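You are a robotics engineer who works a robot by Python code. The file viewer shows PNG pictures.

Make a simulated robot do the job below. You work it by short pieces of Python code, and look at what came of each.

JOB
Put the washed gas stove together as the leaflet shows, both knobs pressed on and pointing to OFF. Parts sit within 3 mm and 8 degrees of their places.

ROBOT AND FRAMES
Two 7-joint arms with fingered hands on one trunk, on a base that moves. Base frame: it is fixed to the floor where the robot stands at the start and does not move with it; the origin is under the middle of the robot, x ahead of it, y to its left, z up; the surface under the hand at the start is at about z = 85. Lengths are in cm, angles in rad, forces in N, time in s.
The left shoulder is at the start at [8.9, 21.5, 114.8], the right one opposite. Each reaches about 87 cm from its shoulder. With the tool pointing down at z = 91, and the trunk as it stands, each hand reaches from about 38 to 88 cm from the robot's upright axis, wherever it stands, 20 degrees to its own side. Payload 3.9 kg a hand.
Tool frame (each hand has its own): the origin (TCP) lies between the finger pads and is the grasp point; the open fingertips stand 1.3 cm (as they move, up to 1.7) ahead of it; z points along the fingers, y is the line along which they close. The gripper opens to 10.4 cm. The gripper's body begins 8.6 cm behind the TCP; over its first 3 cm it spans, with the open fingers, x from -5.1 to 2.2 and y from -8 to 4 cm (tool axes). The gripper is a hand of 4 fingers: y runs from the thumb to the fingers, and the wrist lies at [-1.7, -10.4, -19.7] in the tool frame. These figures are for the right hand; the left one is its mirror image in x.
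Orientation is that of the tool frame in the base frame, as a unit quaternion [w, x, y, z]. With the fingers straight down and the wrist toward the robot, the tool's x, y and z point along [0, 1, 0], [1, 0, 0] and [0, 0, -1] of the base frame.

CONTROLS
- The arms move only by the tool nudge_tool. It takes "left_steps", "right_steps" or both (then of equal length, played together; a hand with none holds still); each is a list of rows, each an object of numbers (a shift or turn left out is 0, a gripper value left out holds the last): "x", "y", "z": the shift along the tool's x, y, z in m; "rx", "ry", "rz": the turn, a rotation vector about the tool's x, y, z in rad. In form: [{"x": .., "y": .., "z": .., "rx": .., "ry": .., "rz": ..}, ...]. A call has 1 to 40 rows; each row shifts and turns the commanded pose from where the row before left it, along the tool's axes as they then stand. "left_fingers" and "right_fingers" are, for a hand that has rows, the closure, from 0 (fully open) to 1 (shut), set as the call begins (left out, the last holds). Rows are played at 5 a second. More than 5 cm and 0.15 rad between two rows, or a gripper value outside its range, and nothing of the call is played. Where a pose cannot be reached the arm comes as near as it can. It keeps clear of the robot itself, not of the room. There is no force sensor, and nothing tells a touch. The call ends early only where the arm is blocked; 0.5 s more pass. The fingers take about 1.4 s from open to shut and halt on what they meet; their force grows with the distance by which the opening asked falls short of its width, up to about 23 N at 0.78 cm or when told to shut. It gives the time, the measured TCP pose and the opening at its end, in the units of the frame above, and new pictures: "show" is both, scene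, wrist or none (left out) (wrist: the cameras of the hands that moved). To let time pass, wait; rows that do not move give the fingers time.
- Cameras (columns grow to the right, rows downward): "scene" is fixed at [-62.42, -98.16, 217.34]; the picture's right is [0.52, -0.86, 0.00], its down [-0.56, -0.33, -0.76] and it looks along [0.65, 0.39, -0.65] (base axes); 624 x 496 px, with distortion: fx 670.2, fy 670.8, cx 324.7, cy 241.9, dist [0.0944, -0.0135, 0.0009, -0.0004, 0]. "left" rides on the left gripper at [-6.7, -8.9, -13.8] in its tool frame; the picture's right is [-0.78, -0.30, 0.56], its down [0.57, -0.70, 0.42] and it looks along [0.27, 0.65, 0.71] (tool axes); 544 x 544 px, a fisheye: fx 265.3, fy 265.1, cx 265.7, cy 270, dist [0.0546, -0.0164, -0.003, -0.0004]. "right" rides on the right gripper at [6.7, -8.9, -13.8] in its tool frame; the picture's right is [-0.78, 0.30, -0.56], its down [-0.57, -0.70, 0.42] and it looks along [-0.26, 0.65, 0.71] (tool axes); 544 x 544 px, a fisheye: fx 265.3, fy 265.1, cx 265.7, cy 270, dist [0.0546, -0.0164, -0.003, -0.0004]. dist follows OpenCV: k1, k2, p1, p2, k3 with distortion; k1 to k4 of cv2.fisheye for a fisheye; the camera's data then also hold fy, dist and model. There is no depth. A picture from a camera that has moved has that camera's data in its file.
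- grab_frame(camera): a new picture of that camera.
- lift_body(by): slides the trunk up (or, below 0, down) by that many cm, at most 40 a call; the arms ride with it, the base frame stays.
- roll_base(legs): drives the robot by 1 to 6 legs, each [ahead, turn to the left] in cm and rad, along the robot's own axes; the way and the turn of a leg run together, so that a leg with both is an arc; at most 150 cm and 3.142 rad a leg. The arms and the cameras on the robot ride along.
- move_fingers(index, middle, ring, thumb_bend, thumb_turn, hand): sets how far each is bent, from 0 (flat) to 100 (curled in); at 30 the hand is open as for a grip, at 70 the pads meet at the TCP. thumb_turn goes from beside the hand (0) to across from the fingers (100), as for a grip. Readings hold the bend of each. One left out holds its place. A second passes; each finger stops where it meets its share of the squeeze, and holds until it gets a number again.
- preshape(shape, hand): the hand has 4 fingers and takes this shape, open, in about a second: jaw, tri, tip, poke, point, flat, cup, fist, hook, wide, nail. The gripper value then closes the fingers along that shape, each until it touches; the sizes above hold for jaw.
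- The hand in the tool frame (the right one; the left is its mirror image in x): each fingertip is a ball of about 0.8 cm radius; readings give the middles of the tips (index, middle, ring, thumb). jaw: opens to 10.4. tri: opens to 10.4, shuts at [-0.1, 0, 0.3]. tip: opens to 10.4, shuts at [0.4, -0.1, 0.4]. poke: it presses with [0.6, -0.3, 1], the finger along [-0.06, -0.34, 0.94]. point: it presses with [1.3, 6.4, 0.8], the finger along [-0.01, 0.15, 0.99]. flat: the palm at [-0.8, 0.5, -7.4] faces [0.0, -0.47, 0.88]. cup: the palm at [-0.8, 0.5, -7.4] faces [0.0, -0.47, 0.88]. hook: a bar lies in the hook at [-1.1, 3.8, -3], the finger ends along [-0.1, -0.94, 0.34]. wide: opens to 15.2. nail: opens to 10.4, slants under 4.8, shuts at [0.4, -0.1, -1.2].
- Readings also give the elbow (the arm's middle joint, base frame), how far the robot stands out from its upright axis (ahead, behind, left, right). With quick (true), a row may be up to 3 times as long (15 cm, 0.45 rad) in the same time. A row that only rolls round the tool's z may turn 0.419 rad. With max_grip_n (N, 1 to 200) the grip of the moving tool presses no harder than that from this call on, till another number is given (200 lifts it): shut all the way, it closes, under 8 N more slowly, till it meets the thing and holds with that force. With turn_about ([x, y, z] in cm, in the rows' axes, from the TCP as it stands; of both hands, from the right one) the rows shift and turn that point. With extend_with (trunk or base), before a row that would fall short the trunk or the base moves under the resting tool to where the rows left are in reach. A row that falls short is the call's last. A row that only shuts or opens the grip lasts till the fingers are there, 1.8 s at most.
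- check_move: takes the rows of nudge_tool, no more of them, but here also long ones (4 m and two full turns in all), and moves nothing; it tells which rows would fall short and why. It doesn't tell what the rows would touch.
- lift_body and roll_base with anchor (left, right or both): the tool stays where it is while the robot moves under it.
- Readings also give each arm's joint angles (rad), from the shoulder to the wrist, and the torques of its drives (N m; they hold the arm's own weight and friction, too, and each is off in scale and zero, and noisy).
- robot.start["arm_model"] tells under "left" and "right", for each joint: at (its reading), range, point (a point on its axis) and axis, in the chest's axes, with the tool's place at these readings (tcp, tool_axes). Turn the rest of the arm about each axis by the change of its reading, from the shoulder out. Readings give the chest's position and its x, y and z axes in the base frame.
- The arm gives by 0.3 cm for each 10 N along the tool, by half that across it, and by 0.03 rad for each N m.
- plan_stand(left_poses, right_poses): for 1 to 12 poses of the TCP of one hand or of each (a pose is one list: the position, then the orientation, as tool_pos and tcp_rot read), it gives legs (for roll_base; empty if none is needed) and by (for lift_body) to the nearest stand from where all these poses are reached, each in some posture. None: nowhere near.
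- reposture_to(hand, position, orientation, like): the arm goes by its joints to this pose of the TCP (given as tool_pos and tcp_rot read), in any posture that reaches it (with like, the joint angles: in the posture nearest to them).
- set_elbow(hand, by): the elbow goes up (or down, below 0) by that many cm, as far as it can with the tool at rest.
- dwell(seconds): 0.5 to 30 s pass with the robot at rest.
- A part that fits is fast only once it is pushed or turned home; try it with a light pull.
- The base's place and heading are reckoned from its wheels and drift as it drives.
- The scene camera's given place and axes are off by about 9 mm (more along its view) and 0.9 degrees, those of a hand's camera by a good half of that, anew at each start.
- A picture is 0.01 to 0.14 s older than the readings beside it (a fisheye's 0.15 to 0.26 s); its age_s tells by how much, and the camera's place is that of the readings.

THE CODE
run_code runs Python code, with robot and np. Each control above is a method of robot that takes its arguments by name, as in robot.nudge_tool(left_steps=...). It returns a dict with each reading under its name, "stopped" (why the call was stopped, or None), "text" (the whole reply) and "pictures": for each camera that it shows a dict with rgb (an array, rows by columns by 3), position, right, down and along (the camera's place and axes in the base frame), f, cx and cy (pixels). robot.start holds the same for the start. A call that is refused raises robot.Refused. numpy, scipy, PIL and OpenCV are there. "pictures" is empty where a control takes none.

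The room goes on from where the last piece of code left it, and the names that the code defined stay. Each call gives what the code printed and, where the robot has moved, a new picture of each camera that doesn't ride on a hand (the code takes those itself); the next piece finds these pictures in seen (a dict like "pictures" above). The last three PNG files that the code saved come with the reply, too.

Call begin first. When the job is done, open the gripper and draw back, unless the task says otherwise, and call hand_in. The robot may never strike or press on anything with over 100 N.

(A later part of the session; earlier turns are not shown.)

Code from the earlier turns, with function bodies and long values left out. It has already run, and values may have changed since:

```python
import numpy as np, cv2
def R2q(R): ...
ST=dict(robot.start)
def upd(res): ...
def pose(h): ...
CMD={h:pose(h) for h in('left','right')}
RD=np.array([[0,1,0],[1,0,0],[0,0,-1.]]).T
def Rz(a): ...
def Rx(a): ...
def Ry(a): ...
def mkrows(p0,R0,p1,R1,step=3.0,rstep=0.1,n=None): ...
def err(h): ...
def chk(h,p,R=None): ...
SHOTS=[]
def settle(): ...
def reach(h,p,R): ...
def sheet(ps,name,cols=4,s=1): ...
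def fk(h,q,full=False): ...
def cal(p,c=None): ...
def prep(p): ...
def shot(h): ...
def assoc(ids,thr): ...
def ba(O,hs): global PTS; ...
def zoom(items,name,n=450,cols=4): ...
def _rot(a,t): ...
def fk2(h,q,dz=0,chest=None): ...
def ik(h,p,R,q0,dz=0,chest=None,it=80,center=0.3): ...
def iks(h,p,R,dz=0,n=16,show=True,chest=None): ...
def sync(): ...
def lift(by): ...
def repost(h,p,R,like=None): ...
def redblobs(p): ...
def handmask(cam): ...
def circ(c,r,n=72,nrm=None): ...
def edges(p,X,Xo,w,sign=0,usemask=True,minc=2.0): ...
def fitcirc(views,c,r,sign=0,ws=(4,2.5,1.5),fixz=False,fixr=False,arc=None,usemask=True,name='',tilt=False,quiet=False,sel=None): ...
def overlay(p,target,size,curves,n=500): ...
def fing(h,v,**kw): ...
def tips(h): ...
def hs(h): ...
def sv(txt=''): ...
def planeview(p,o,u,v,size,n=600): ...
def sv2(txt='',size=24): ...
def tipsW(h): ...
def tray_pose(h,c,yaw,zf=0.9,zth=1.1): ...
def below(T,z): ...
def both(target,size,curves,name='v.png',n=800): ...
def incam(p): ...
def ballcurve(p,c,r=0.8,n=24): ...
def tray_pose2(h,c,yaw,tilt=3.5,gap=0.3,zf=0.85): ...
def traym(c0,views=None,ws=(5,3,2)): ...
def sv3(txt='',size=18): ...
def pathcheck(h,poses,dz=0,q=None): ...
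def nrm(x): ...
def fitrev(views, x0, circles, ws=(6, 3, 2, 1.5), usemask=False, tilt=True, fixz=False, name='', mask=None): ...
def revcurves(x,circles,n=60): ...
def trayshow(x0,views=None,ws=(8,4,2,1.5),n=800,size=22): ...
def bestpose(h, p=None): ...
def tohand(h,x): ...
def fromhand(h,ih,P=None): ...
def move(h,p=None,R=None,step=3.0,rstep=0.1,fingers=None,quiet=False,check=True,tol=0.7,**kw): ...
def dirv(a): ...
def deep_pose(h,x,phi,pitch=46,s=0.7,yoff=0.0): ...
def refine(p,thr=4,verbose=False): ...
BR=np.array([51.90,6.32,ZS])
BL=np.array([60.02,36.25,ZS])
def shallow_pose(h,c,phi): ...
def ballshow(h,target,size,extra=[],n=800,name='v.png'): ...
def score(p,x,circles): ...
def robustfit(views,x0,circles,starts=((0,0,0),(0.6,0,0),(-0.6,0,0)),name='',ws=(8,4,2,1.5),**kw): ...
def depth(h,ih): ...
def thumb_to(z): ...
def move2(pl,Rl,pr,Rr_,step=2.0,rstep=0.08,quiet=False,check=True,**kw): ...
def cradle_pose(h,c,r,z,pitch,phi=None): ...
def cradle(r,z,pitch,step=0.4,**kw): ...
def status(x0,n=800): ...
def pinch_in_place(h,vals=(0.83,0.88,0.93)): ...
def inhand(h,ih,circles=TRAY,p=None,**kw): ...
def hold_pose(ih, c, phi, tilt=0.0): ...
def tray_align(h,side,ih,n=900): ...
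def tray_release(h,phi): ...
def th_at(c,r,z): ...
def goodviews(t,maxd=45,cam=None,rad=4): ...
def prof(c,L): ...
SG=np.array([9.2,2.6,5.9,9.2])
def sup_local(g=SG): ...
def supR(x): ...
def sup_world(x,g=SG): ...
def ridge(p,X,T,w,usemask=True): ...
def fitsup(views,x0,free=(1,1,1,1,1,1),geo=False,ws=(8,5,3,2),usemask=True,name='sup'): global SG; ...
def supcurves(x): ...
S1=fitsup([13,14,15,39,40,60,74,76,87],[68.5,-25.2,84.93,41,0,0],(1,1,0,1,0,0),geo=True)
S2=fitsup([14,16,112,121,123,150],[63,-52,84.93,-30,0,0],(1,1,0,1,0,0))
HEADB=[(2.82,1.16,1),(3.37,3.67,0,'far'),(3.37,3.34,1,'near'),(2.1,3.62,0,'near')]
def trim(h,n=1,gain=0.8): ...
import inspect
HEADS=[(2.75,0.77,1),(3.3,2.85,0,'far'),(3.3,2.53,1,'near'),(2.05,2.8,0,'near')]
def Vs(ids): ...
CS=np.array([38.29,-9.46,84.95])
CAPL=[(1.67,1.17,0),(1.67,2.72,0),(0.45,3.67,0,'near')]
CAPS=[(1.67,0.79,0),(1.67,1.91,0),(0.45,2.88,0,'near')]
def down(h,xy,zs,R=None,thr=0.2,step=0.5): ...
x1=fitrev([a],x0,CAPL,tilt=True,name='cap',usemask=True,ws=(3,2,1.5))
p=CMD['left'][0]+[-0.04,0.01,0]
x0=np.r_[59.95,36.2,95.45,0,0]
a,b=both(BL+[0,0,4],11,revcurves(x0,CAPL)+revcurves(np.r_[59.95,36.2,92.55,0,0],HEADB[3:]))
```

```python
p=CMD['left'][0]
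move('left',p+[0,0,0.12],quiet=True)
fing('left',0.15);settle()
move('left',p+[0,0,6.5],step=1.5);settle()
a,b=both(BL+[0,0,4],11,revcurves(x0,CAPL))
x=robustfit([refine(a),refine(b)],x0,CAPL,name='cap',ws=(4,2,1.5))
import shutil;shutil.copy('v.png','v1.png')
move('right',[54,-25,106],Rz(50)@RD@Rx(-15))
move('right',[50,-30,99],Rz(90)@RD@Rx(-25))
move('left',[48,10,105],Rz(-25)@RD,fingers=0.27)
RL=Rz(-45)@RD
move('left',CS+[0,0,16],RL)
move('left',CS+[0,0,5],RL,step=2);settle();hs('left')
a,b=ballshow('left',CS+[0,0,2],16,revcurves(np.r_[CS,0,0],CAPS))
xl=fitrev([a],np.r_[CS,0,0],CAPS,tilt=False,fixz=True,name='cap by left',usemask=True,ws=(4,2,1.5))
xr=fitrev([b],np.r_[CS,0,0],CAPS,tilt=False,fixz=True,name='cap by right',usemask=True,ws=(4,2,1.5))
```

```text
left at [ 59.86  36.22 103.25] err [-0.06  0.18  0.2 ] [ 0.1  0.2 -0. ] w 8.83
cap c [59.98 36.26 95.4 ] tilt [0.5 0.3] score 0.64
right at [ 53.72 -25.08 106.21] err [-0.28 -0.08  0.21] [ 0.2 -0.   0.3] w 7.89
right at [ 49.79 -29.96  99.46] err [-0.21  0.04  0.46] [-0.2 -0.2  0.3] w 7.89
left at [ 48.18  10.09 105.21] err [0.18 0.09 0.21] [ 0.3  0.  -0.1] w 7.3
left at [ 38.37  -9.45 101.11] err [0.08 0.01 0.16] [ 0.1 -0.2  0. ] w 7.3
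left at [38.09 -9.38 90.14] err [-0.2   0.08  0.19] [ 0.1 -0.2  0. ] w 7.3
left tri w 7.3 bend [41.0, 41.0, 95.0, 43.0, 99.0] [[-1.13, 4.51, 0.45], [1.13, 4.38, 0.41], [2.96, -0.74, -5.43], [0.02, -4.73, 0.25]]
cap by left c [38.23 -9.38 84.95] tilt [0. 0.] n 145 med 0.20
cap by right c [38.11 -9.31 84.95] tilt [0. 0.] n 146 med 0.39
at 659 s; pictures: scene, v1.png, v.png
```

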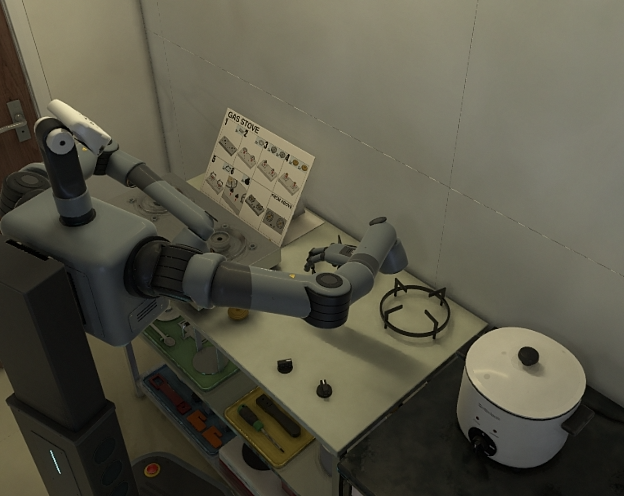

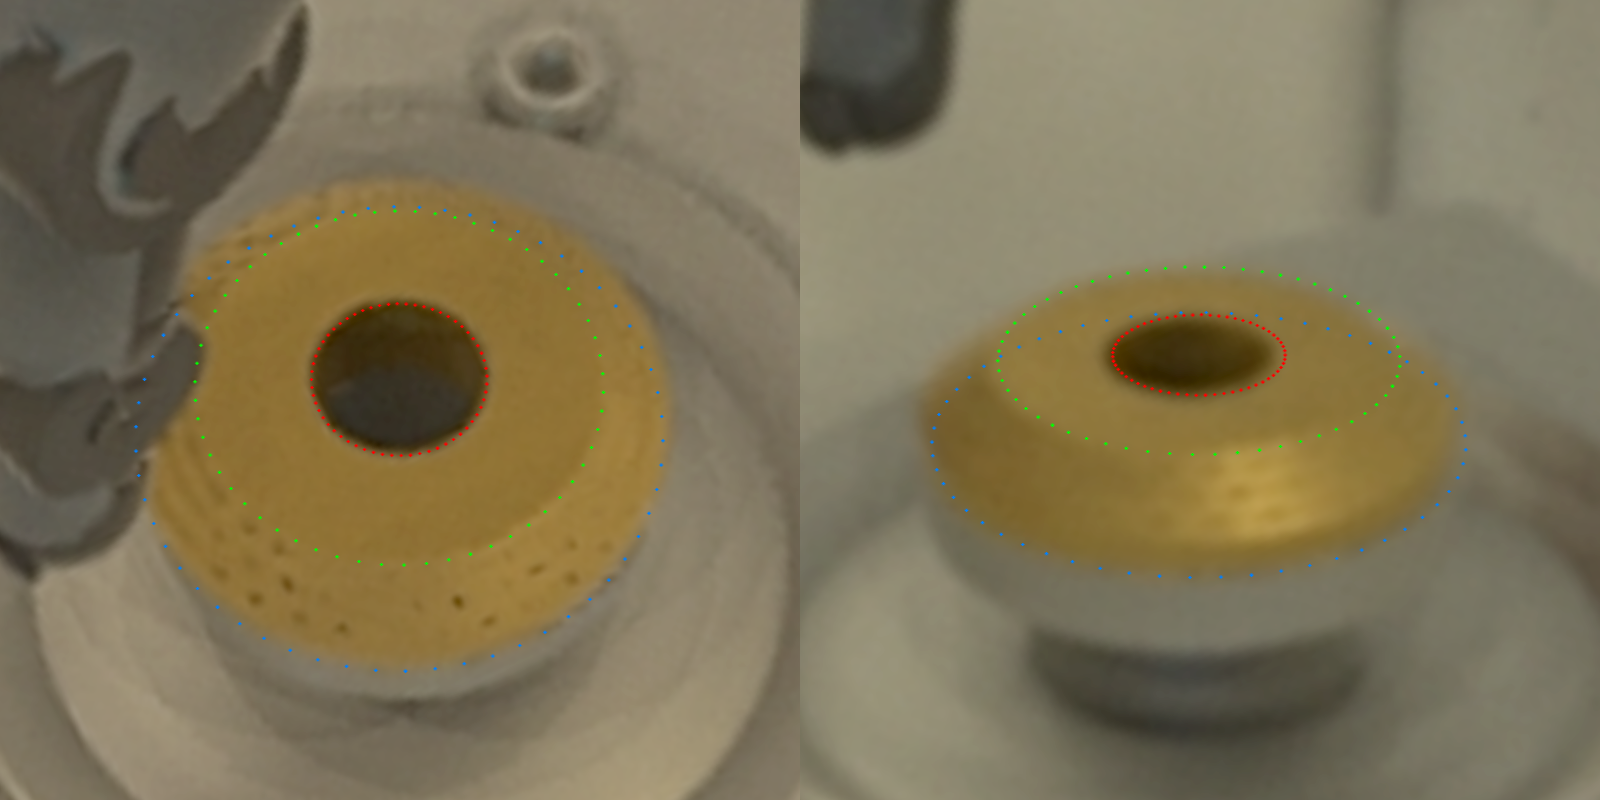

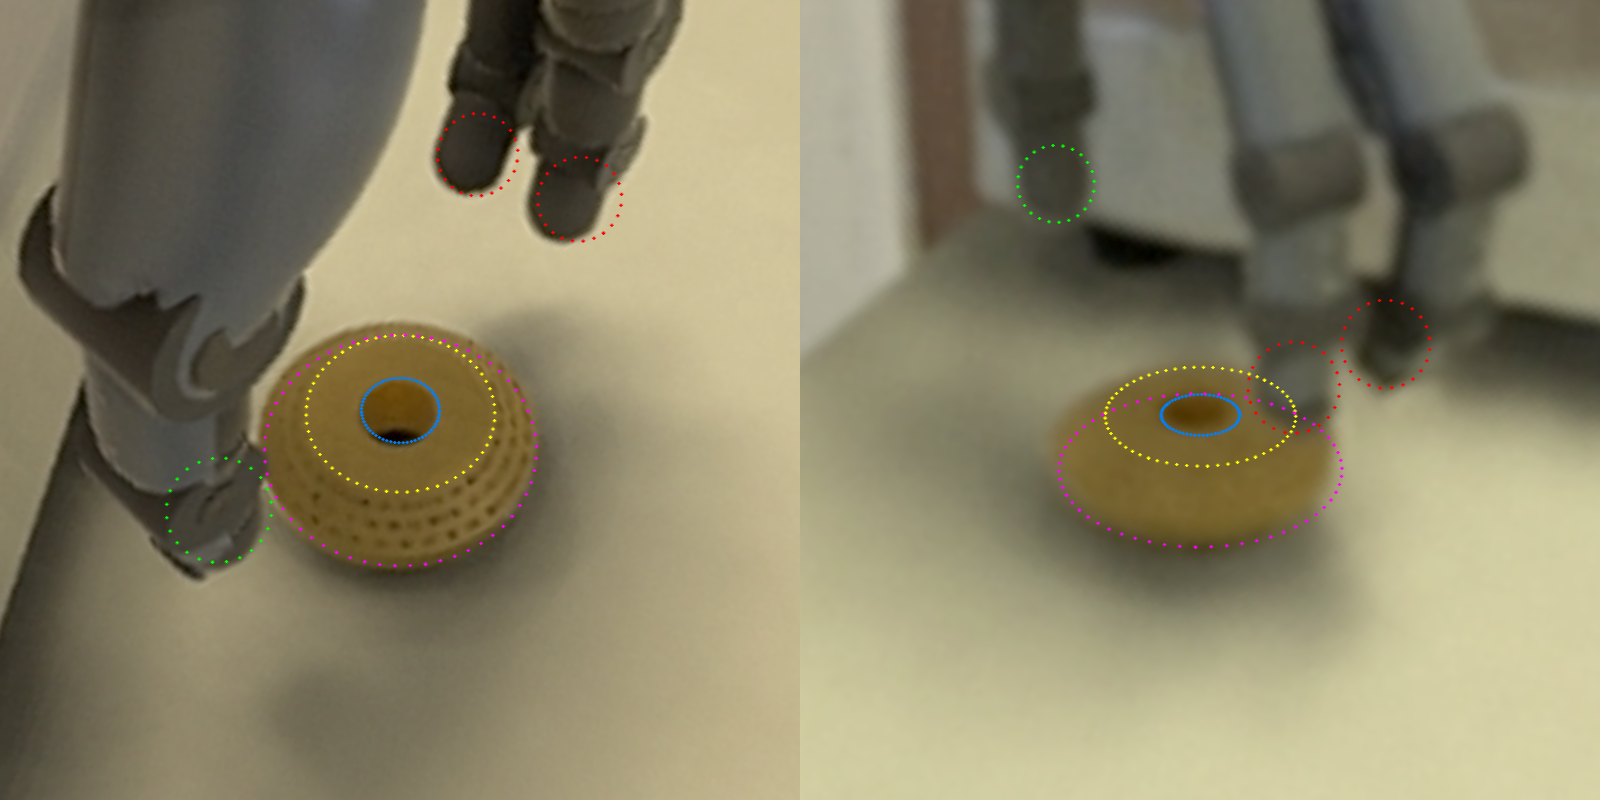

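```python
z=down('left',[38.27,-9.42],[87.2,86.5,86.25,86.1,85.95,85.8],step=0.8)
print(z)
move('left',[38.27,-9.42,(z or 85.8)+0.1],quiet=True)
fing('left',1.0,max_grip_n=10);settle();hs('left')
move('left',CMD['left'][0]+[0,0,1],step=0.5);settle();hs('left');upd(robot.dwell(seconds=2));hs('left')
x0=np.r_[CS+[0,0,0.9],0,0]
a,b=ballshow('left',CS+[0,0,2],13,revcurves(x0,CAPS))
x1=fitrev([a,b],x0,CAPS,tilt=True,name='cap',usemask=True,ws=(3,2,1.5))
```

```text
87.2 [-0.09  0.06  0.19] [ 0.1 -0.2  0. ] 7.3 [0. 0. 0. 0. 0. 0. 0.] [ 0.45  0.41 -5.43  0.25]
86.5 [-0.02  0.19  0.18] [ 0.1 -0.2  0. ] 7.3 [-0.6 -0.9 -0.2  0.4  0.   0.   0. ] [ 0.45  0.41 -5.43  0.25]
86.25 [0.03 0.07 0.21] [ 0.1 -0.2  0. ] 7.3 [ 0.4 -0.1 -0.2 -0.1  0.   0.   0. ] [ 0.45  0.41 -5.43  0.25]
86.1 [ 0.03 -0.02  0.27] [ 0.1 -0.2  0. ] 7.3 [-0.1  0.2  0.2  0.2 -0.   0.1 -0.1] [ 0.45  0.41 -5.43  0.25]
85.95 [0.   0.13 0.29] [-0.1 -0.4  0. ] 7.81 [-1.7  0.2 -1.2 -0.4  0.   0.2 -0.1] [ 0.45  0.38 -5.43  0.33]
85.8 [0.04 0.09 0.44] [-0.1 -0.1  0.2] 7.8 [-1.6 -0.1 -1.6 -0.1  0.2  0.2  0. ] [ 0.45  0.45 -5.43  0.33]
85.8
left tri w 5.37 bend [48.0, 50.0, 95.0, 50.0, 100.0] [[-0.99, 3.63, 0.37], [1.07, 3.41, 0.45], [2.96, -0.74, -5.43], [0.04, -3.56, 0.26]]
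left at [38.24 -9.36 86.92] err [-0.03  0.06  0.02] [0.1 0.3 0. ] w 5.0
left tri w 5.0 bend [50.0, 51.0, 100.0, 52.0, 100.0] [[-0.97, 3.39, 0.36], [1.09, 3.38, 0.47], [2.98, -0.55, -6.45], [0.05, -3.37, 0.24]]
left tri w 5.0 bend [50.0, 51.0, 100.0, 52.0, 100.0] [[-0.97, 3.39, 0.36], [1.09, 3.38, 0.47], [2.94, -0.34, -6.49], [0.05, -3.37, 0.24]]
cap c [38.38 -9.39 85.86] tilt [-7.5  0.6] n 197 med 0.36
at 672 s; pictures: scene, v.png
```

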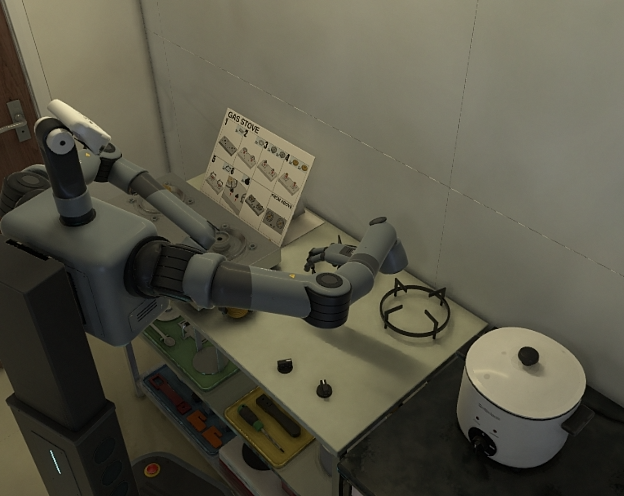

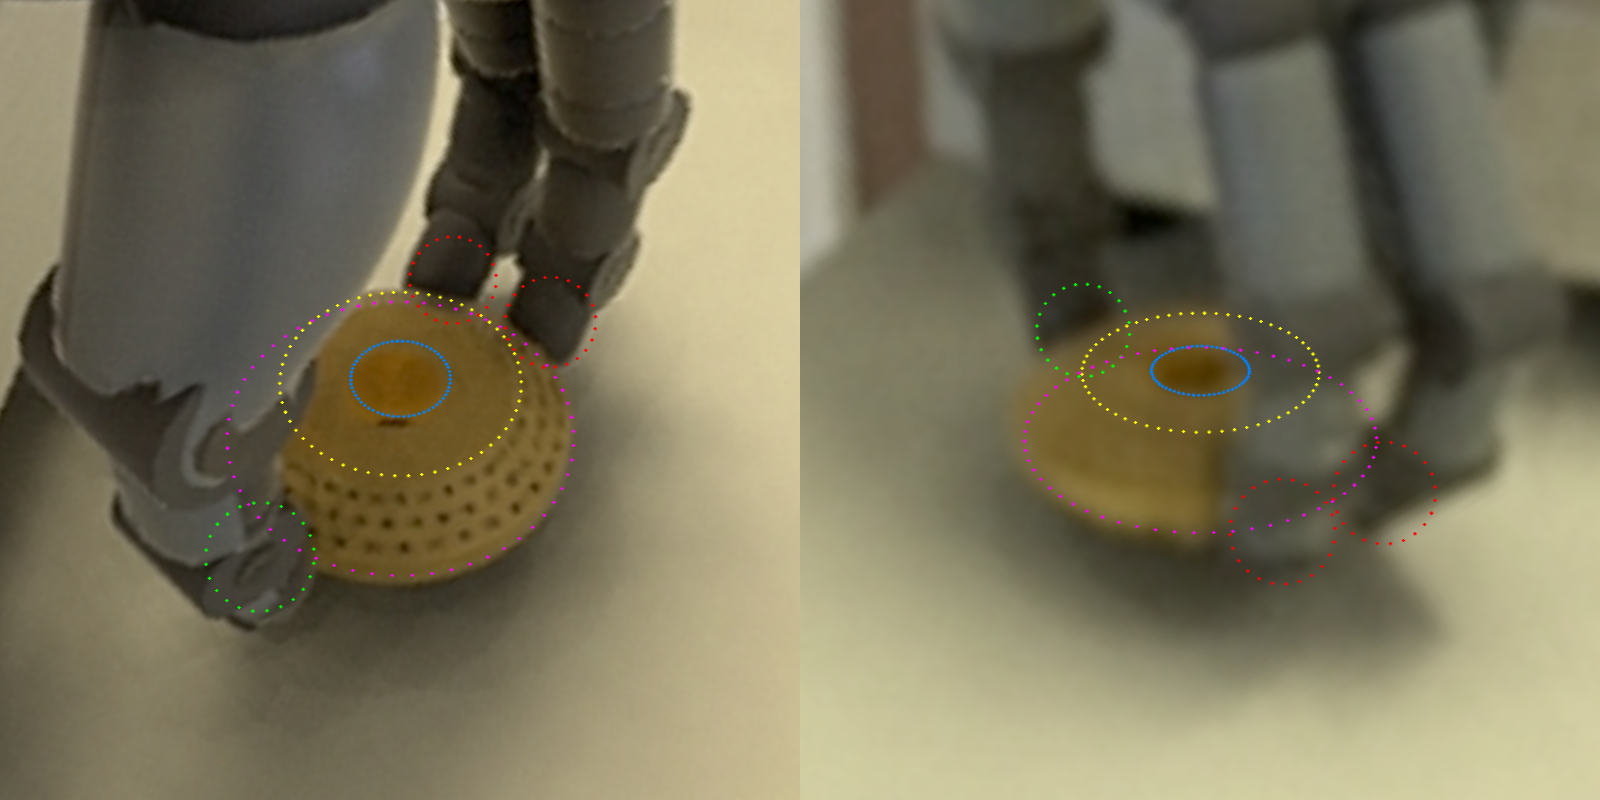

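```python
x1=fitrev([a],x1,CAPS,tilt=True,name='cap',usemask=True,ws=(3,2,1.5))
move('left',[38.27,-9.42,86.15],step=0.4);settle()
fing('left',0.3);settle();hs('left')
a=shot('left');xl=fitrev([a],np.r_[CS,0,0],CAPS,tilt=False,fixz=True,name='cap by left',usemask=True,ws=(4,2,1.5))
move('left',[xl[0]+0.03,xl[1]-0.03,86.1]);settle()
fing('left',1.0,max_grip_n=10);settle();hs('left')
a=shot('left');x1=fitrev([a],xl,CAPS,tilt=True,name='cap',usemask=True,ws=(3,2,1.5))
move('left',CMD['left'][0]+[0,0,1],step=0.5);settle();hs('left');upd(robot.dwell(seconds=2));hs('left')
x0=np.r_[xl[:3]+[0,0,0.9],0,0]
a,b=ballshow('left',CS+[0,0,2],13,revcurves(x0,CAPS))
x1=fitrev([a],x0,CAPS,tilt=True,name='cap',usemask=True,ws=(3,2,1.5))
```

```text
cap c [38.54 -9.57 85.47] tilt [-4.7  7.4] n 107 med 0.39
left at [38.26 -9.27 86.27] err [-0.01  0.15  0.12] [0.1 0.3 0.2] w 5.0
left tri w 7.34 bend [42.0, 42.0, 95.0, 41.0, 99.0] [[-1.05, 4.4, 0.43], [1.08, 4.43, 0.36], [3.01, -0.7, -5.41], [0.06, -4.64, 0.27]]
cap by left c [38.19 -9.29 84.95] tilt [0. 0.] n 96 med 0.29
left at [38.07 -9.29 86.38] err [-0.15  0.03  0.28] [0.1 0.3 0.2] w 7.34
left tri w 4.95 bend [51.0, 52.0, 100.0, 52.0, 100.0] [[-1.03, 3.32, 0.39], [1.17, 3.07, 0.36], [2.93, -0.58, -6.33], [-0.03, -3.44, 0.31]]
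cap c [38.27 -9.11 84.98] tilt [-0.8 -0.8] n 94 med 0.26
left at [38.14 -9.03 87.49] err [-0.08  0.29  0.39] [ 0.   0.3 -0.1] w 4.95
left tri w 4.95 bend [51.0, 52.0, 100.0, 52.0, 100.0] [[-1.03, 3.32, 0.39], [1.17, 3.07, 0.36], [3.01, -0.55, -6.45], [-0.03, -3.44, 0.31]]
left tri w 4.9 bend [51.0, 52.0, 100.0, 51.0, 100.0] [[-1.03, 3.32, 0.39], [1.17, 3.07, 0.36], [3.02, -0.35, -6.57], [0.07, -3.55, 0.33]]
cap c [38.22 -9.2  85.78] tilt [-1.1  2.2] n 97 med 0.21
at 682 s; pictures: scene, v.png
```

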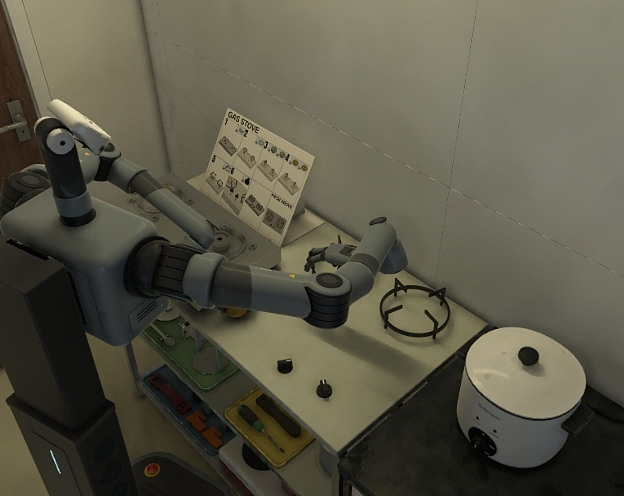

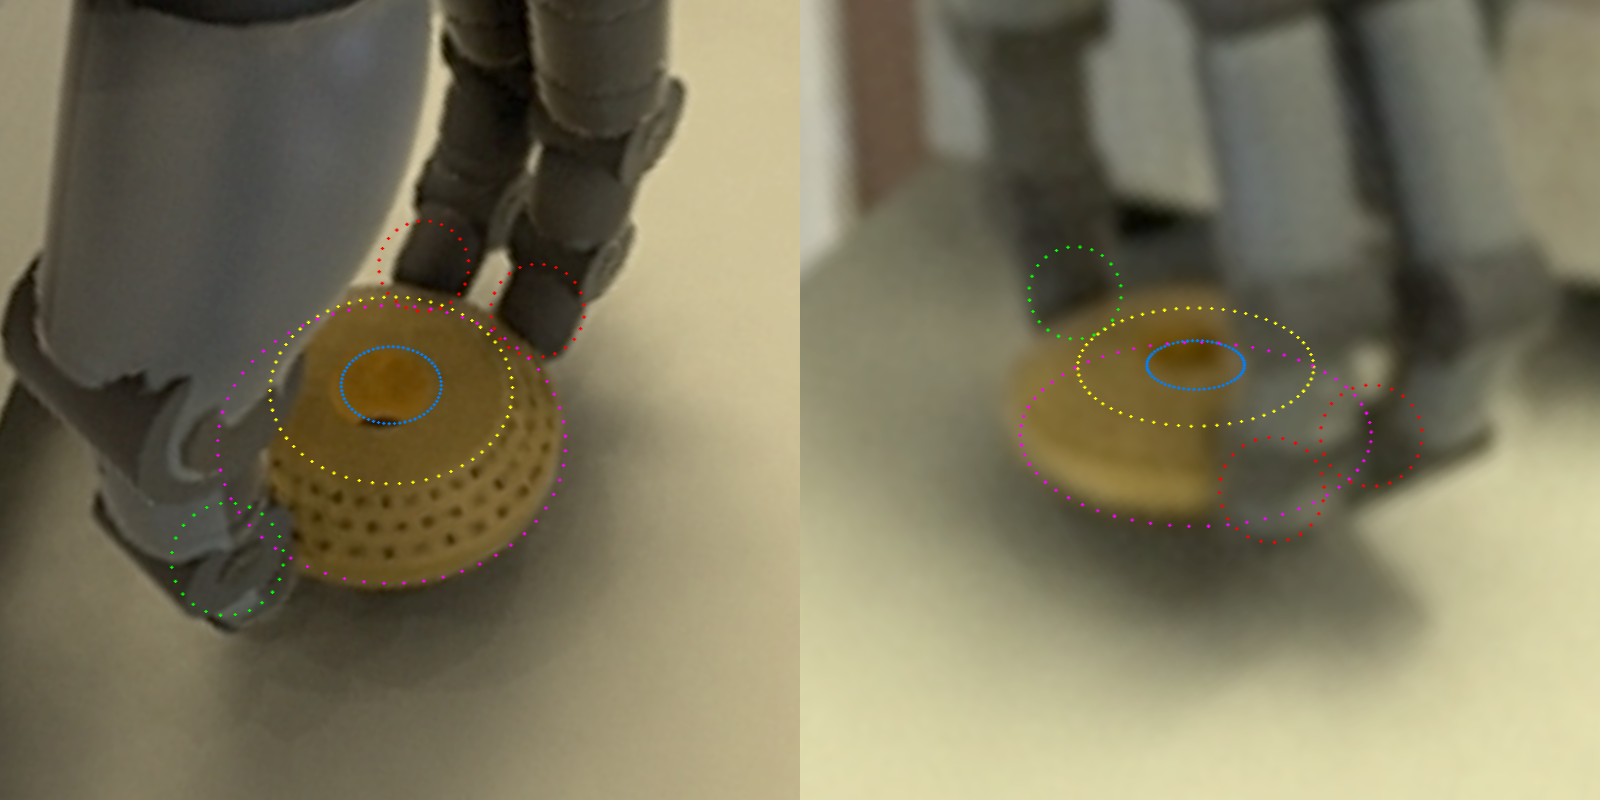

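```python
upd(robot.dwell(seconds=4));a=shot('left');hs('left')
x2=fitrev([a],x1,CAPS,tilt=True,name='cap',usemask=True,ws=(3,2,1.5))
if abs(ST['left_gripper_width']-4.92)<0.15 and np.abs(x2[3:]).max()<0.09:
    move('left',[39,-10,92],step=0.8)
    move('left',[41,-9,100],Rz(-45)@RD,step=1.0);hs('left')
    move('left',[BR[0],BR[1],99.5],Rz(-30)@RD,step=1.5,rstep=0.05);hs('left')
    move('right',[60,-12,101],Rz(75)@RD@Rx(-25));settle()
    x0=np.r_[BR[0],BR[1],99.5-1.3,0,0]
    a,b=both(BR+[0,0,5],12,revcurves(x0,CAPS)+revcurves(np.r_[BR+[0,0,.2],0,0],HEADS[1:3]))
    x=robustfit([refine(a),refine(b)],x0,CAPS,name='cap',ws=(4,2,1.5))
```

```text
left tri w 4.89 bend [51.0, 52.0, 100.0, 50.0, 100.0] [[-1.03, 3.32, 0.39], [1.17, 3.07, 0.36], [3.02, -0.35, -6.57], [0.01, -3.6, 0.27]]
cap c [38.13 -9.19 85.83] tilt [0.1 1.6] n 97 med 0.27
left at [38.89 -9.9  92.05] err [-0.11  0.1   0.05] [0.2 0.2 0. ] w 4.9
left at [ 41.    -8.84 100.24] err [0.   0.16 0.24] [0.1 0.3 0. ] w 4.9
left tri w 4.9 bend [51.0, 52.0, 100.0, 51.0, 100.0] [[-1.03, 3.32, 0.39], [1.17, 3.07, 0.36], [3.02, -0.35, -6.57], [0.05, -3.47, 0.34]]
left at [51.95  6.4  99.66] err [0.05 0.08 0.16] [-0.   0.3  0. ] w 4.9
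left tri w 4.9 bend [51.0, 52.0, 100.0, 51.0, 100.0] [[-1.03, 3.32, 0.39], [1.17, 3.07, 0.36], [3.02, -0.35, -6.57], [0.05, -3.47, 0.34]]
right at [ 59.67 -12.13 101.2 ] err [-0.33 -0.13  0.2 ] [-0.1  0.1  0.2] w 7.89
cap c [51.77  6.41 98.24] tilt [-0.   1.5] score 0.52
at 696 s; pictures: scene, v.png
```

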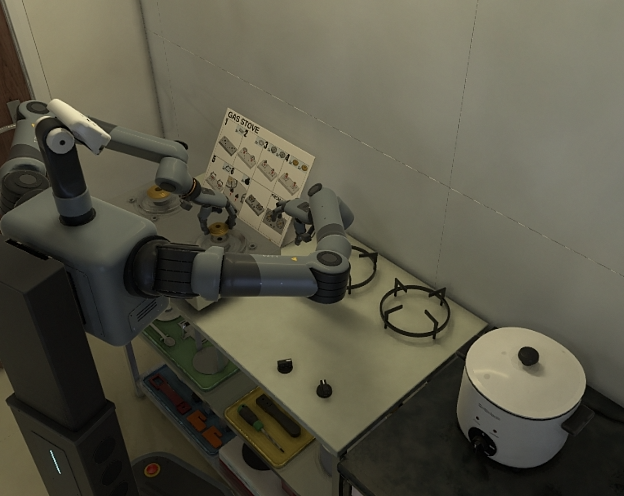

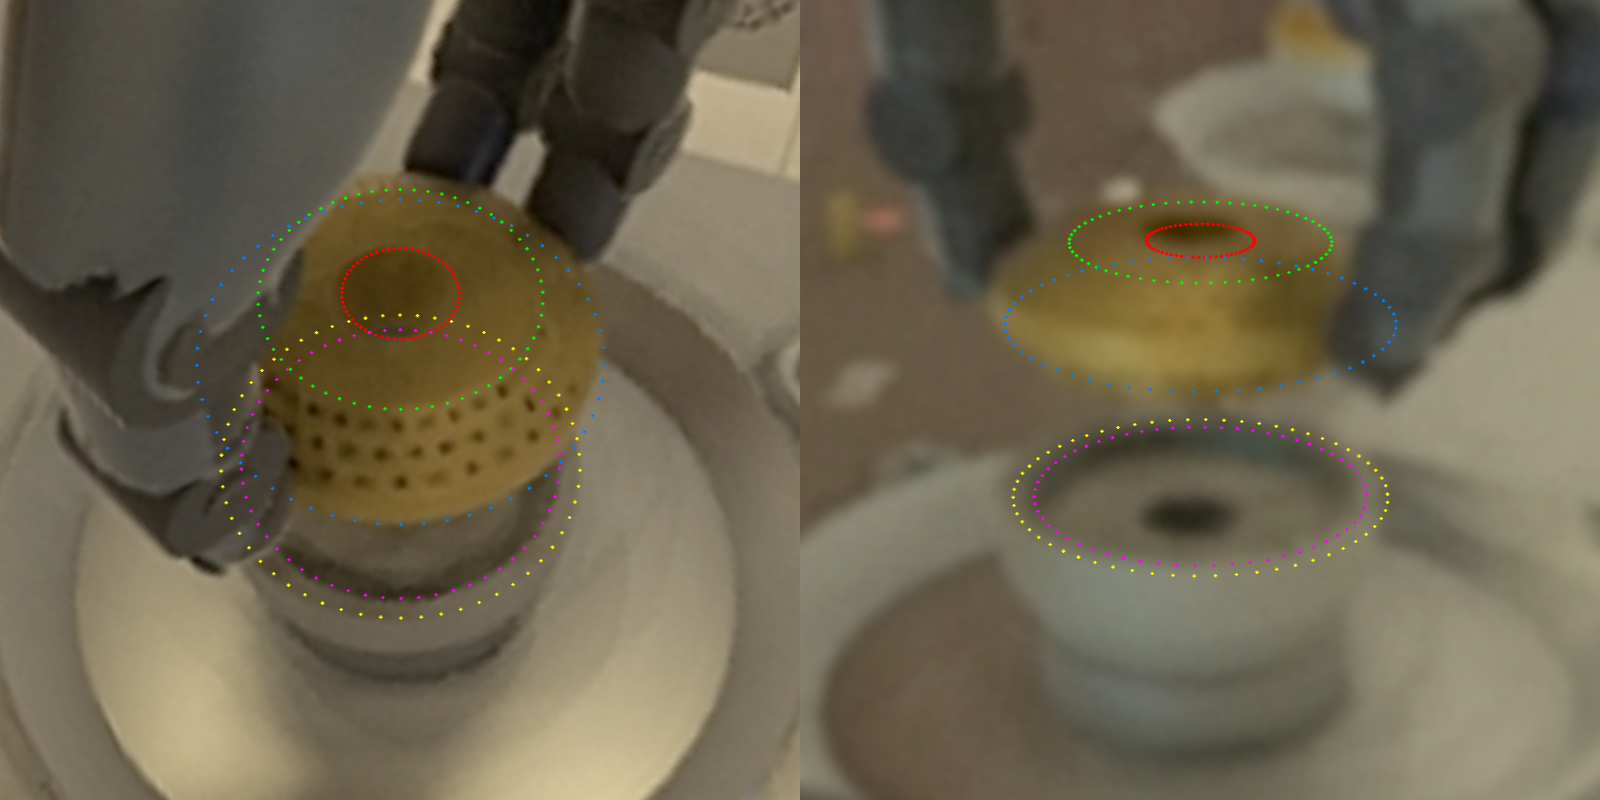

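```python
p=CMD['left'][0]+[0.05,-0.08,-2.05]
move('left',p,step=0.6);settle()
x0=np.r_[51.86,6.32,96.2,0,0]
a=shot('left');b=shot('right')
x=robustfit([refine(a),refine(b)],x0,CAPS,name='cap',ws=(4,2,1.5))
if np.linalg.norm(x[:2]-x0[:2])<0.2:
    p=p+np.r_[0.5*(x0[:2]-x[:2]),0]
    down('left',p[:2],p[2]-np.array([0.3,0.55,0.75,0.95,1.1]),thr=0.12)
x0=np.r_[51.86,6.32,95.45,0,0]
a,b=both(BR+[0,0,4],10,revcurves(x0,CAPS))
x=robustfit([refine(a),refine(b)],x0,CAPS,name='cap',ws=(4,2,1.5))
```

```text
left at [51.99  6.37 97.71] err [0.04 0.13 0.26] [0.1 0.2 0. ] w 4.9
cap c [51.89  6.39 96.2 ] tilt [-0.3  0. ] score 0.57
97.15 [-0.11  0.06  0.09] [0.1 0.2 0. ] 4.9 [0. 0. 0. 0. 0. 0. 0.] [ 0.39  0.36 -6.57  0.32]
96.9 [0.08 0.14 0.19] [0.  0.2 0. ] 4.9 [-0.1 -0.1 -0.2  0.1  0.  -0.   0. ] [ 0.39  0.36 -6.57  0.37]
96.7 [-0.04  0.14  0.18] [0.  0.2 0. ] 4.9 [-0.4 -0.2 -0.1 -0.  -0.1 -0.   0. ] [ 0.39  0.36 -6.57  0.37]
96.5 [-0.08  0.11  0.19] [0.  0.2 0. ] 4.9 [-0.7 -0.8 -0.6  0.3  0.1  0.1  0. ] [ 0.39  0.36 -6.57  0.37]
96.35000000000001 [-0.07  0.1   0.3 ] [0. 0. 0.] 4.91 [-2.1 -1.4 -2.1  0.4 -0.   0.2  0. ] [ 0.43  0.36 -6.57  0.37]
cap c [51.86  6.35 95.46] tilt [0.4 0.8] score 0.53
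at 703 s; pictures: scene, v.png
```

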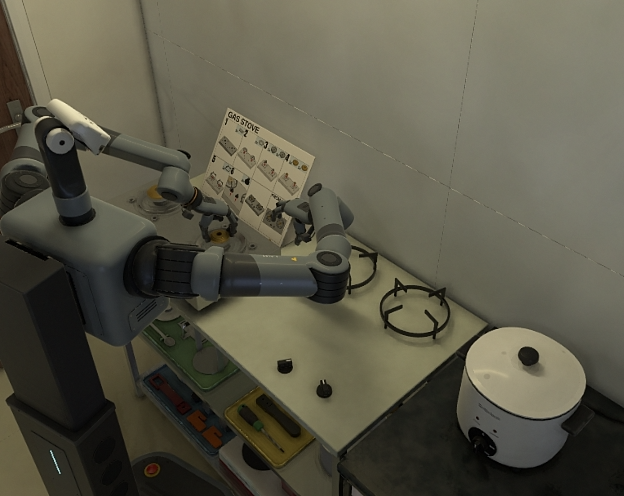

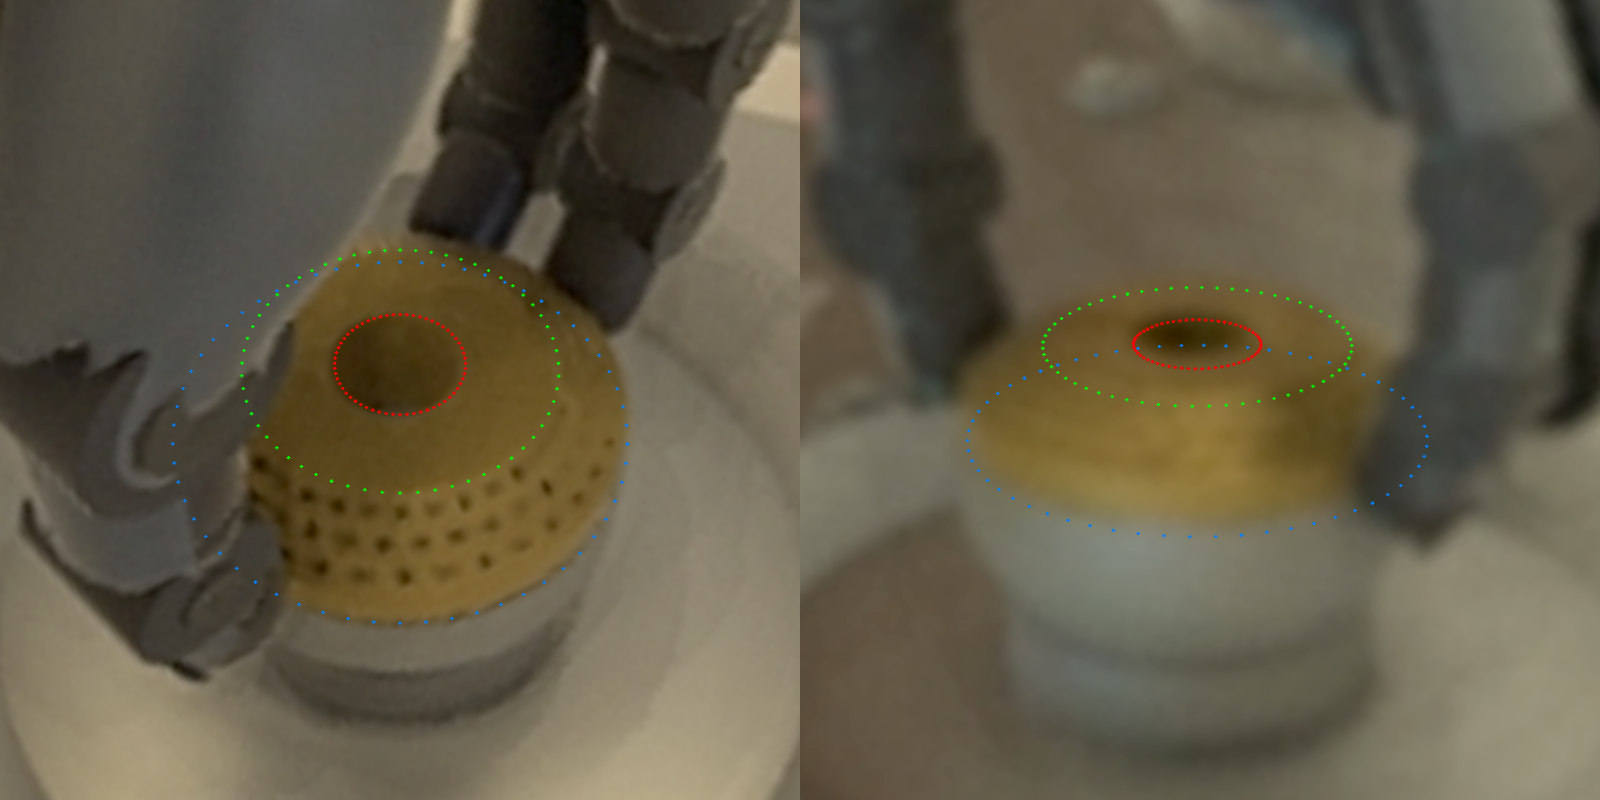

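```python
p=CMD['left'][0]
move('left',p+[0,0,0.15],quiet=True)
fing('left',0.3);settle()
move('left',p+[0,0,7],step=1.5);settle()
a,b=both(BR+[0,0,4],10,revcurves(x0,CAPS))
x=robustfit([refine(a),refine(b)],x0,CAPS,name='cap',ws=(4,2,1.5))
print(S1,S2,SG)
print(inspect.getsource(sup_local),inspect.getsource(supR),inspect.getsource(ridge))
v1=goodviews(np.r_[S1[:2],88],rad=10);v2=goodviews(np.r_[S2[:2],88],rad=10);print(v1,v2)
```

```text
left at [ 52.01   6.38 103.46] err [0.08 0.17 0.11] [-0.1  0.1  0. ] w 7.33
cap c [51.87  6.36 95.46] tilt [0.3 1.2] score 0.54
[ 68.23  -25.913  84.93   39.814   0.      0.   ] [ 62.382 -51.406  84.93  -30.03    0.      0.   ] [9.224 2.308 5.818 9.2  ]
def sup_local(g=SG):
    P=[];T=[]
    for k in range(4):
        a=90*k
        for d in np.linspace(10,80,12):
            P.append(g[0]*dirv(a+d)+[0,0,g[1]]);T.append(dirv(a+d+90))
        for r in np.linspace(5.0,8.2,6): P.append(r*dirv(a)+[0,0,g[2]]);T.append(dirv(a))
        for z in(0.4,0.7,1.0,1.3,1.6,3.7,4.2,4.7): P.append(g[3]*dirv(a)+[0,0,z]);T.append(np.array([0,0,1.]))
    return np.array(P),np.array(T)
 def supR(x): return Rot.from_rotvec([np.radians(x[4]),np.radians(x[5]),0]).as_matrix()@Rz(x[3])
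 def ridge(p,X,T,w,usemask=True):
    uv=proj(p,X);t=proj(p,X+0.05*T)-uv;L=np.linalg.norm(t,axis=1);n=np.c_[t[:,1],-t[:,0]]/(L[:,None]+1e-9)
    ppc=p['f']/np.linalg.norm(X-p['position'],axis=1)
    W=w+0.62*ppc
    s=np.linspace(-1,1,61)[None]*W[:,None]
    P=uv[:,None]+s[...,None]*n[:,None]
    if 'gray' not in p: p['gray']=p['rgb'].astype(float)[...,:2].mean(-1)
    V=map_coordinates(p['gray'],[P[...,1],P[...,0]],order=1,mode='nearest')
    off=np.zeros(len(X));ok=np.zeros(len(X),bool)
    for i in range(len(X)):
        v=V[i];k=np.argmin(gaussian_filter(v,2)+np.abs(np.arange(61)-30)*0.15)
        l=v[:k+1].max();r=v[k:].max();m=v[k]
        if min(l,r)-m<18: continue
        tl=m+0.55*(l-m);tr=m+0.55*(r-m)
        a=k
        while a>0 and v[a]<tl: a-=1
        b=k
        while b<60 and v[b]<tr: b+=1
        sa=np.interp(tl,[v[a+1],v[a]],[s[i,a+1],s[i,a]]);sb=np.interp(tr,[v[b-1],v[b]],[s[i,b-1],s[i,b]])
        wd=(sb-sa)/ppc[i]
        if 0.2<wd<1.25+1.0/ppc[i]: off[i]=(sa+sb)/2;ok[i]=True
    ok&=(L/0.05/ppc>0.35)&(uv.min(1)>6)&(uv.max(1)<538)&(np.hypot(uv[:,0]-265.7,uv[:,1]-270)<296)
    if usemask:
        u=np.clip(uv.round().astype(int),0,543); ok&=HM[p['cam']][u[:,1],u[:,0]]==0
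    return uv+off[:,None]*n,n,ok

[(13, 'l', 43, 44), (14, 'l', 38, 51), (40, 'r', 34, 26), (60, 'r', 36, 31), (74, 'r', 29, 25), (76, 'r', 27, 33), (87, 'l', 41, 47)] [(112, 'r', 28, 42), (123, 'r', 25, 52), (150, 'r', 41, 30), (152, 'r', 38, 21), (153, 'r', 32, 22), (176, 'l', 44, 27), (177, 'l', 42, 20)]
at 708 s; pictures: scene, v.png
```

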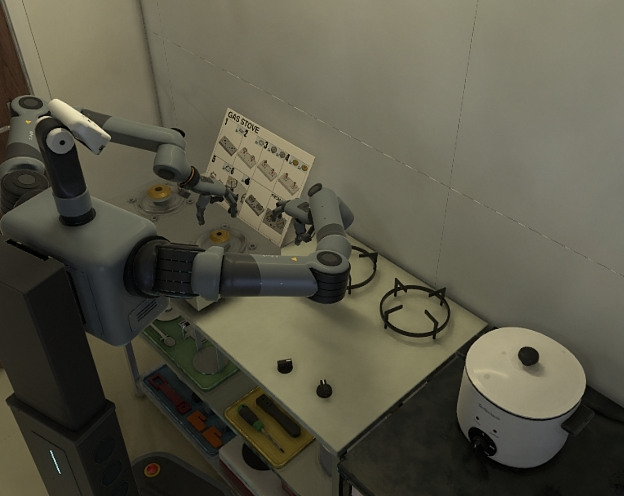

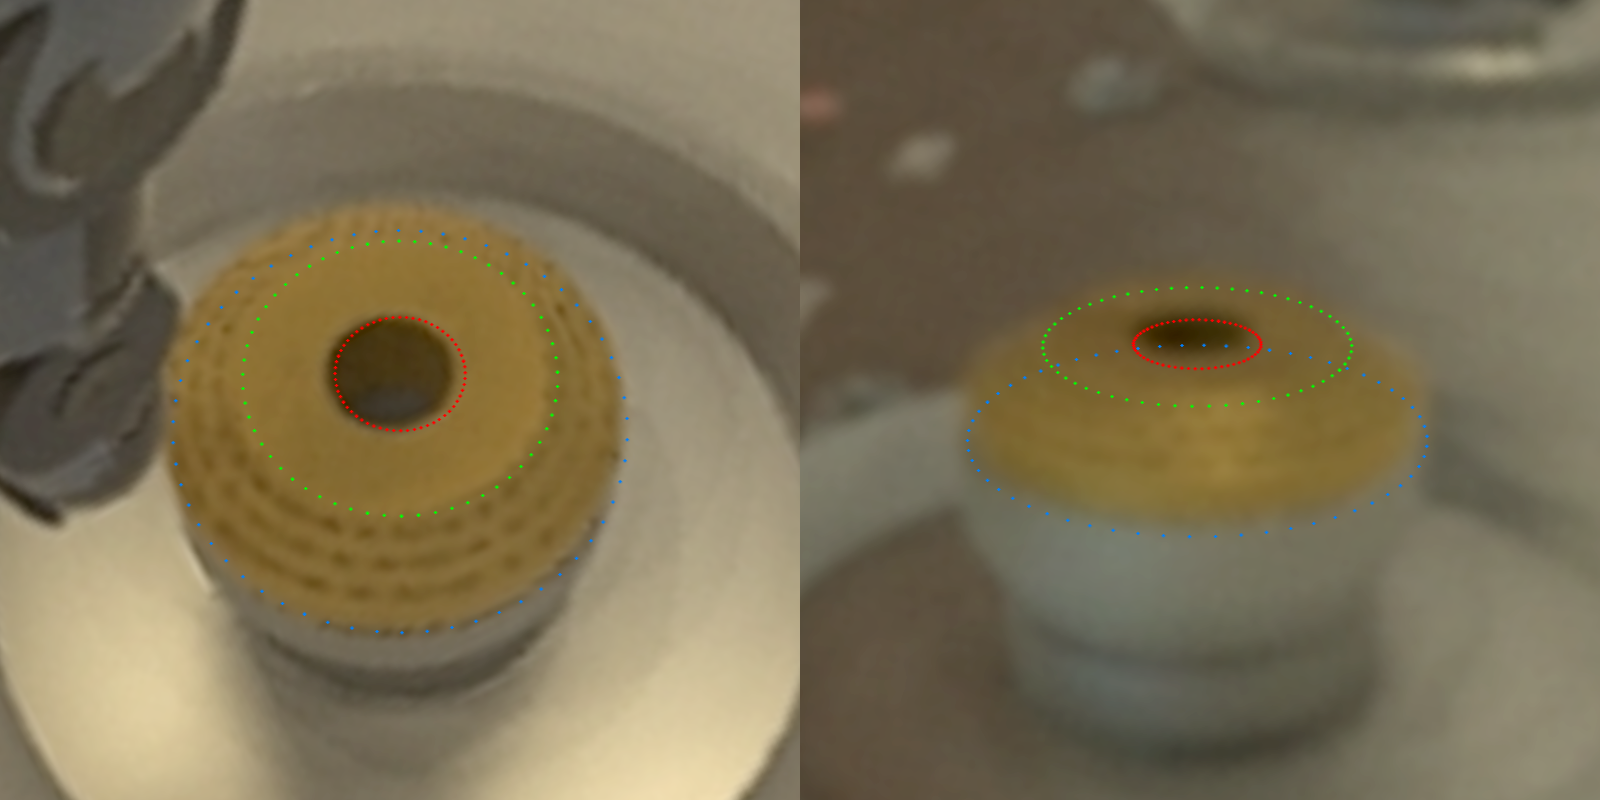

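```python
zoom([(i,np.r_[S1[:2],88],24) for i in (14,74,76)]+[(i,np.r_[S2[:2],88],24) for i in (112,123,153)],'v.png',600,3)
# leaflet views
best=[]
for s in SHOTS:
    if s['cam']=='scene': continue
    p=cal(s);t=np.array([76,22,92.]);d=np.linalg.norm(p['position']-t)
    best.append((round(d),s['id'],s['cam']))
print(sorted(best)[:30])
```

```text
[(28, 170, 'left'), (29, 169, 'left'), (29, 171, 'left'), (30, 168, 'left'), (31, 4, 'left'), (31, 148, 'left'), (31, 184, 'left'), (31, 223, 'left'), (31, 225, 'left'), (32, 147, 'left'), (32, 181, 'left'), (32, 193, 'right'), (32, 195, 'right'), (33, 221, 'left'), (34, 5, 'left'), (34, 144, 'left'), (34, 145, 'left'), (34, 146, 'left'), (34, 178, 'left'), (34, 179, 'left'), (34, 191, 'right'), (35, 149, 'left'), (35, 186, 'left'), (35, 227, 'left'), (36, 94, 'left'), (37, 92, 'left'), (38, 189, 'right'), (39, 180, 'right'), (39, 182, 'right'), (39, 185, 'right')]
at 708 s; pictures: v.png
```

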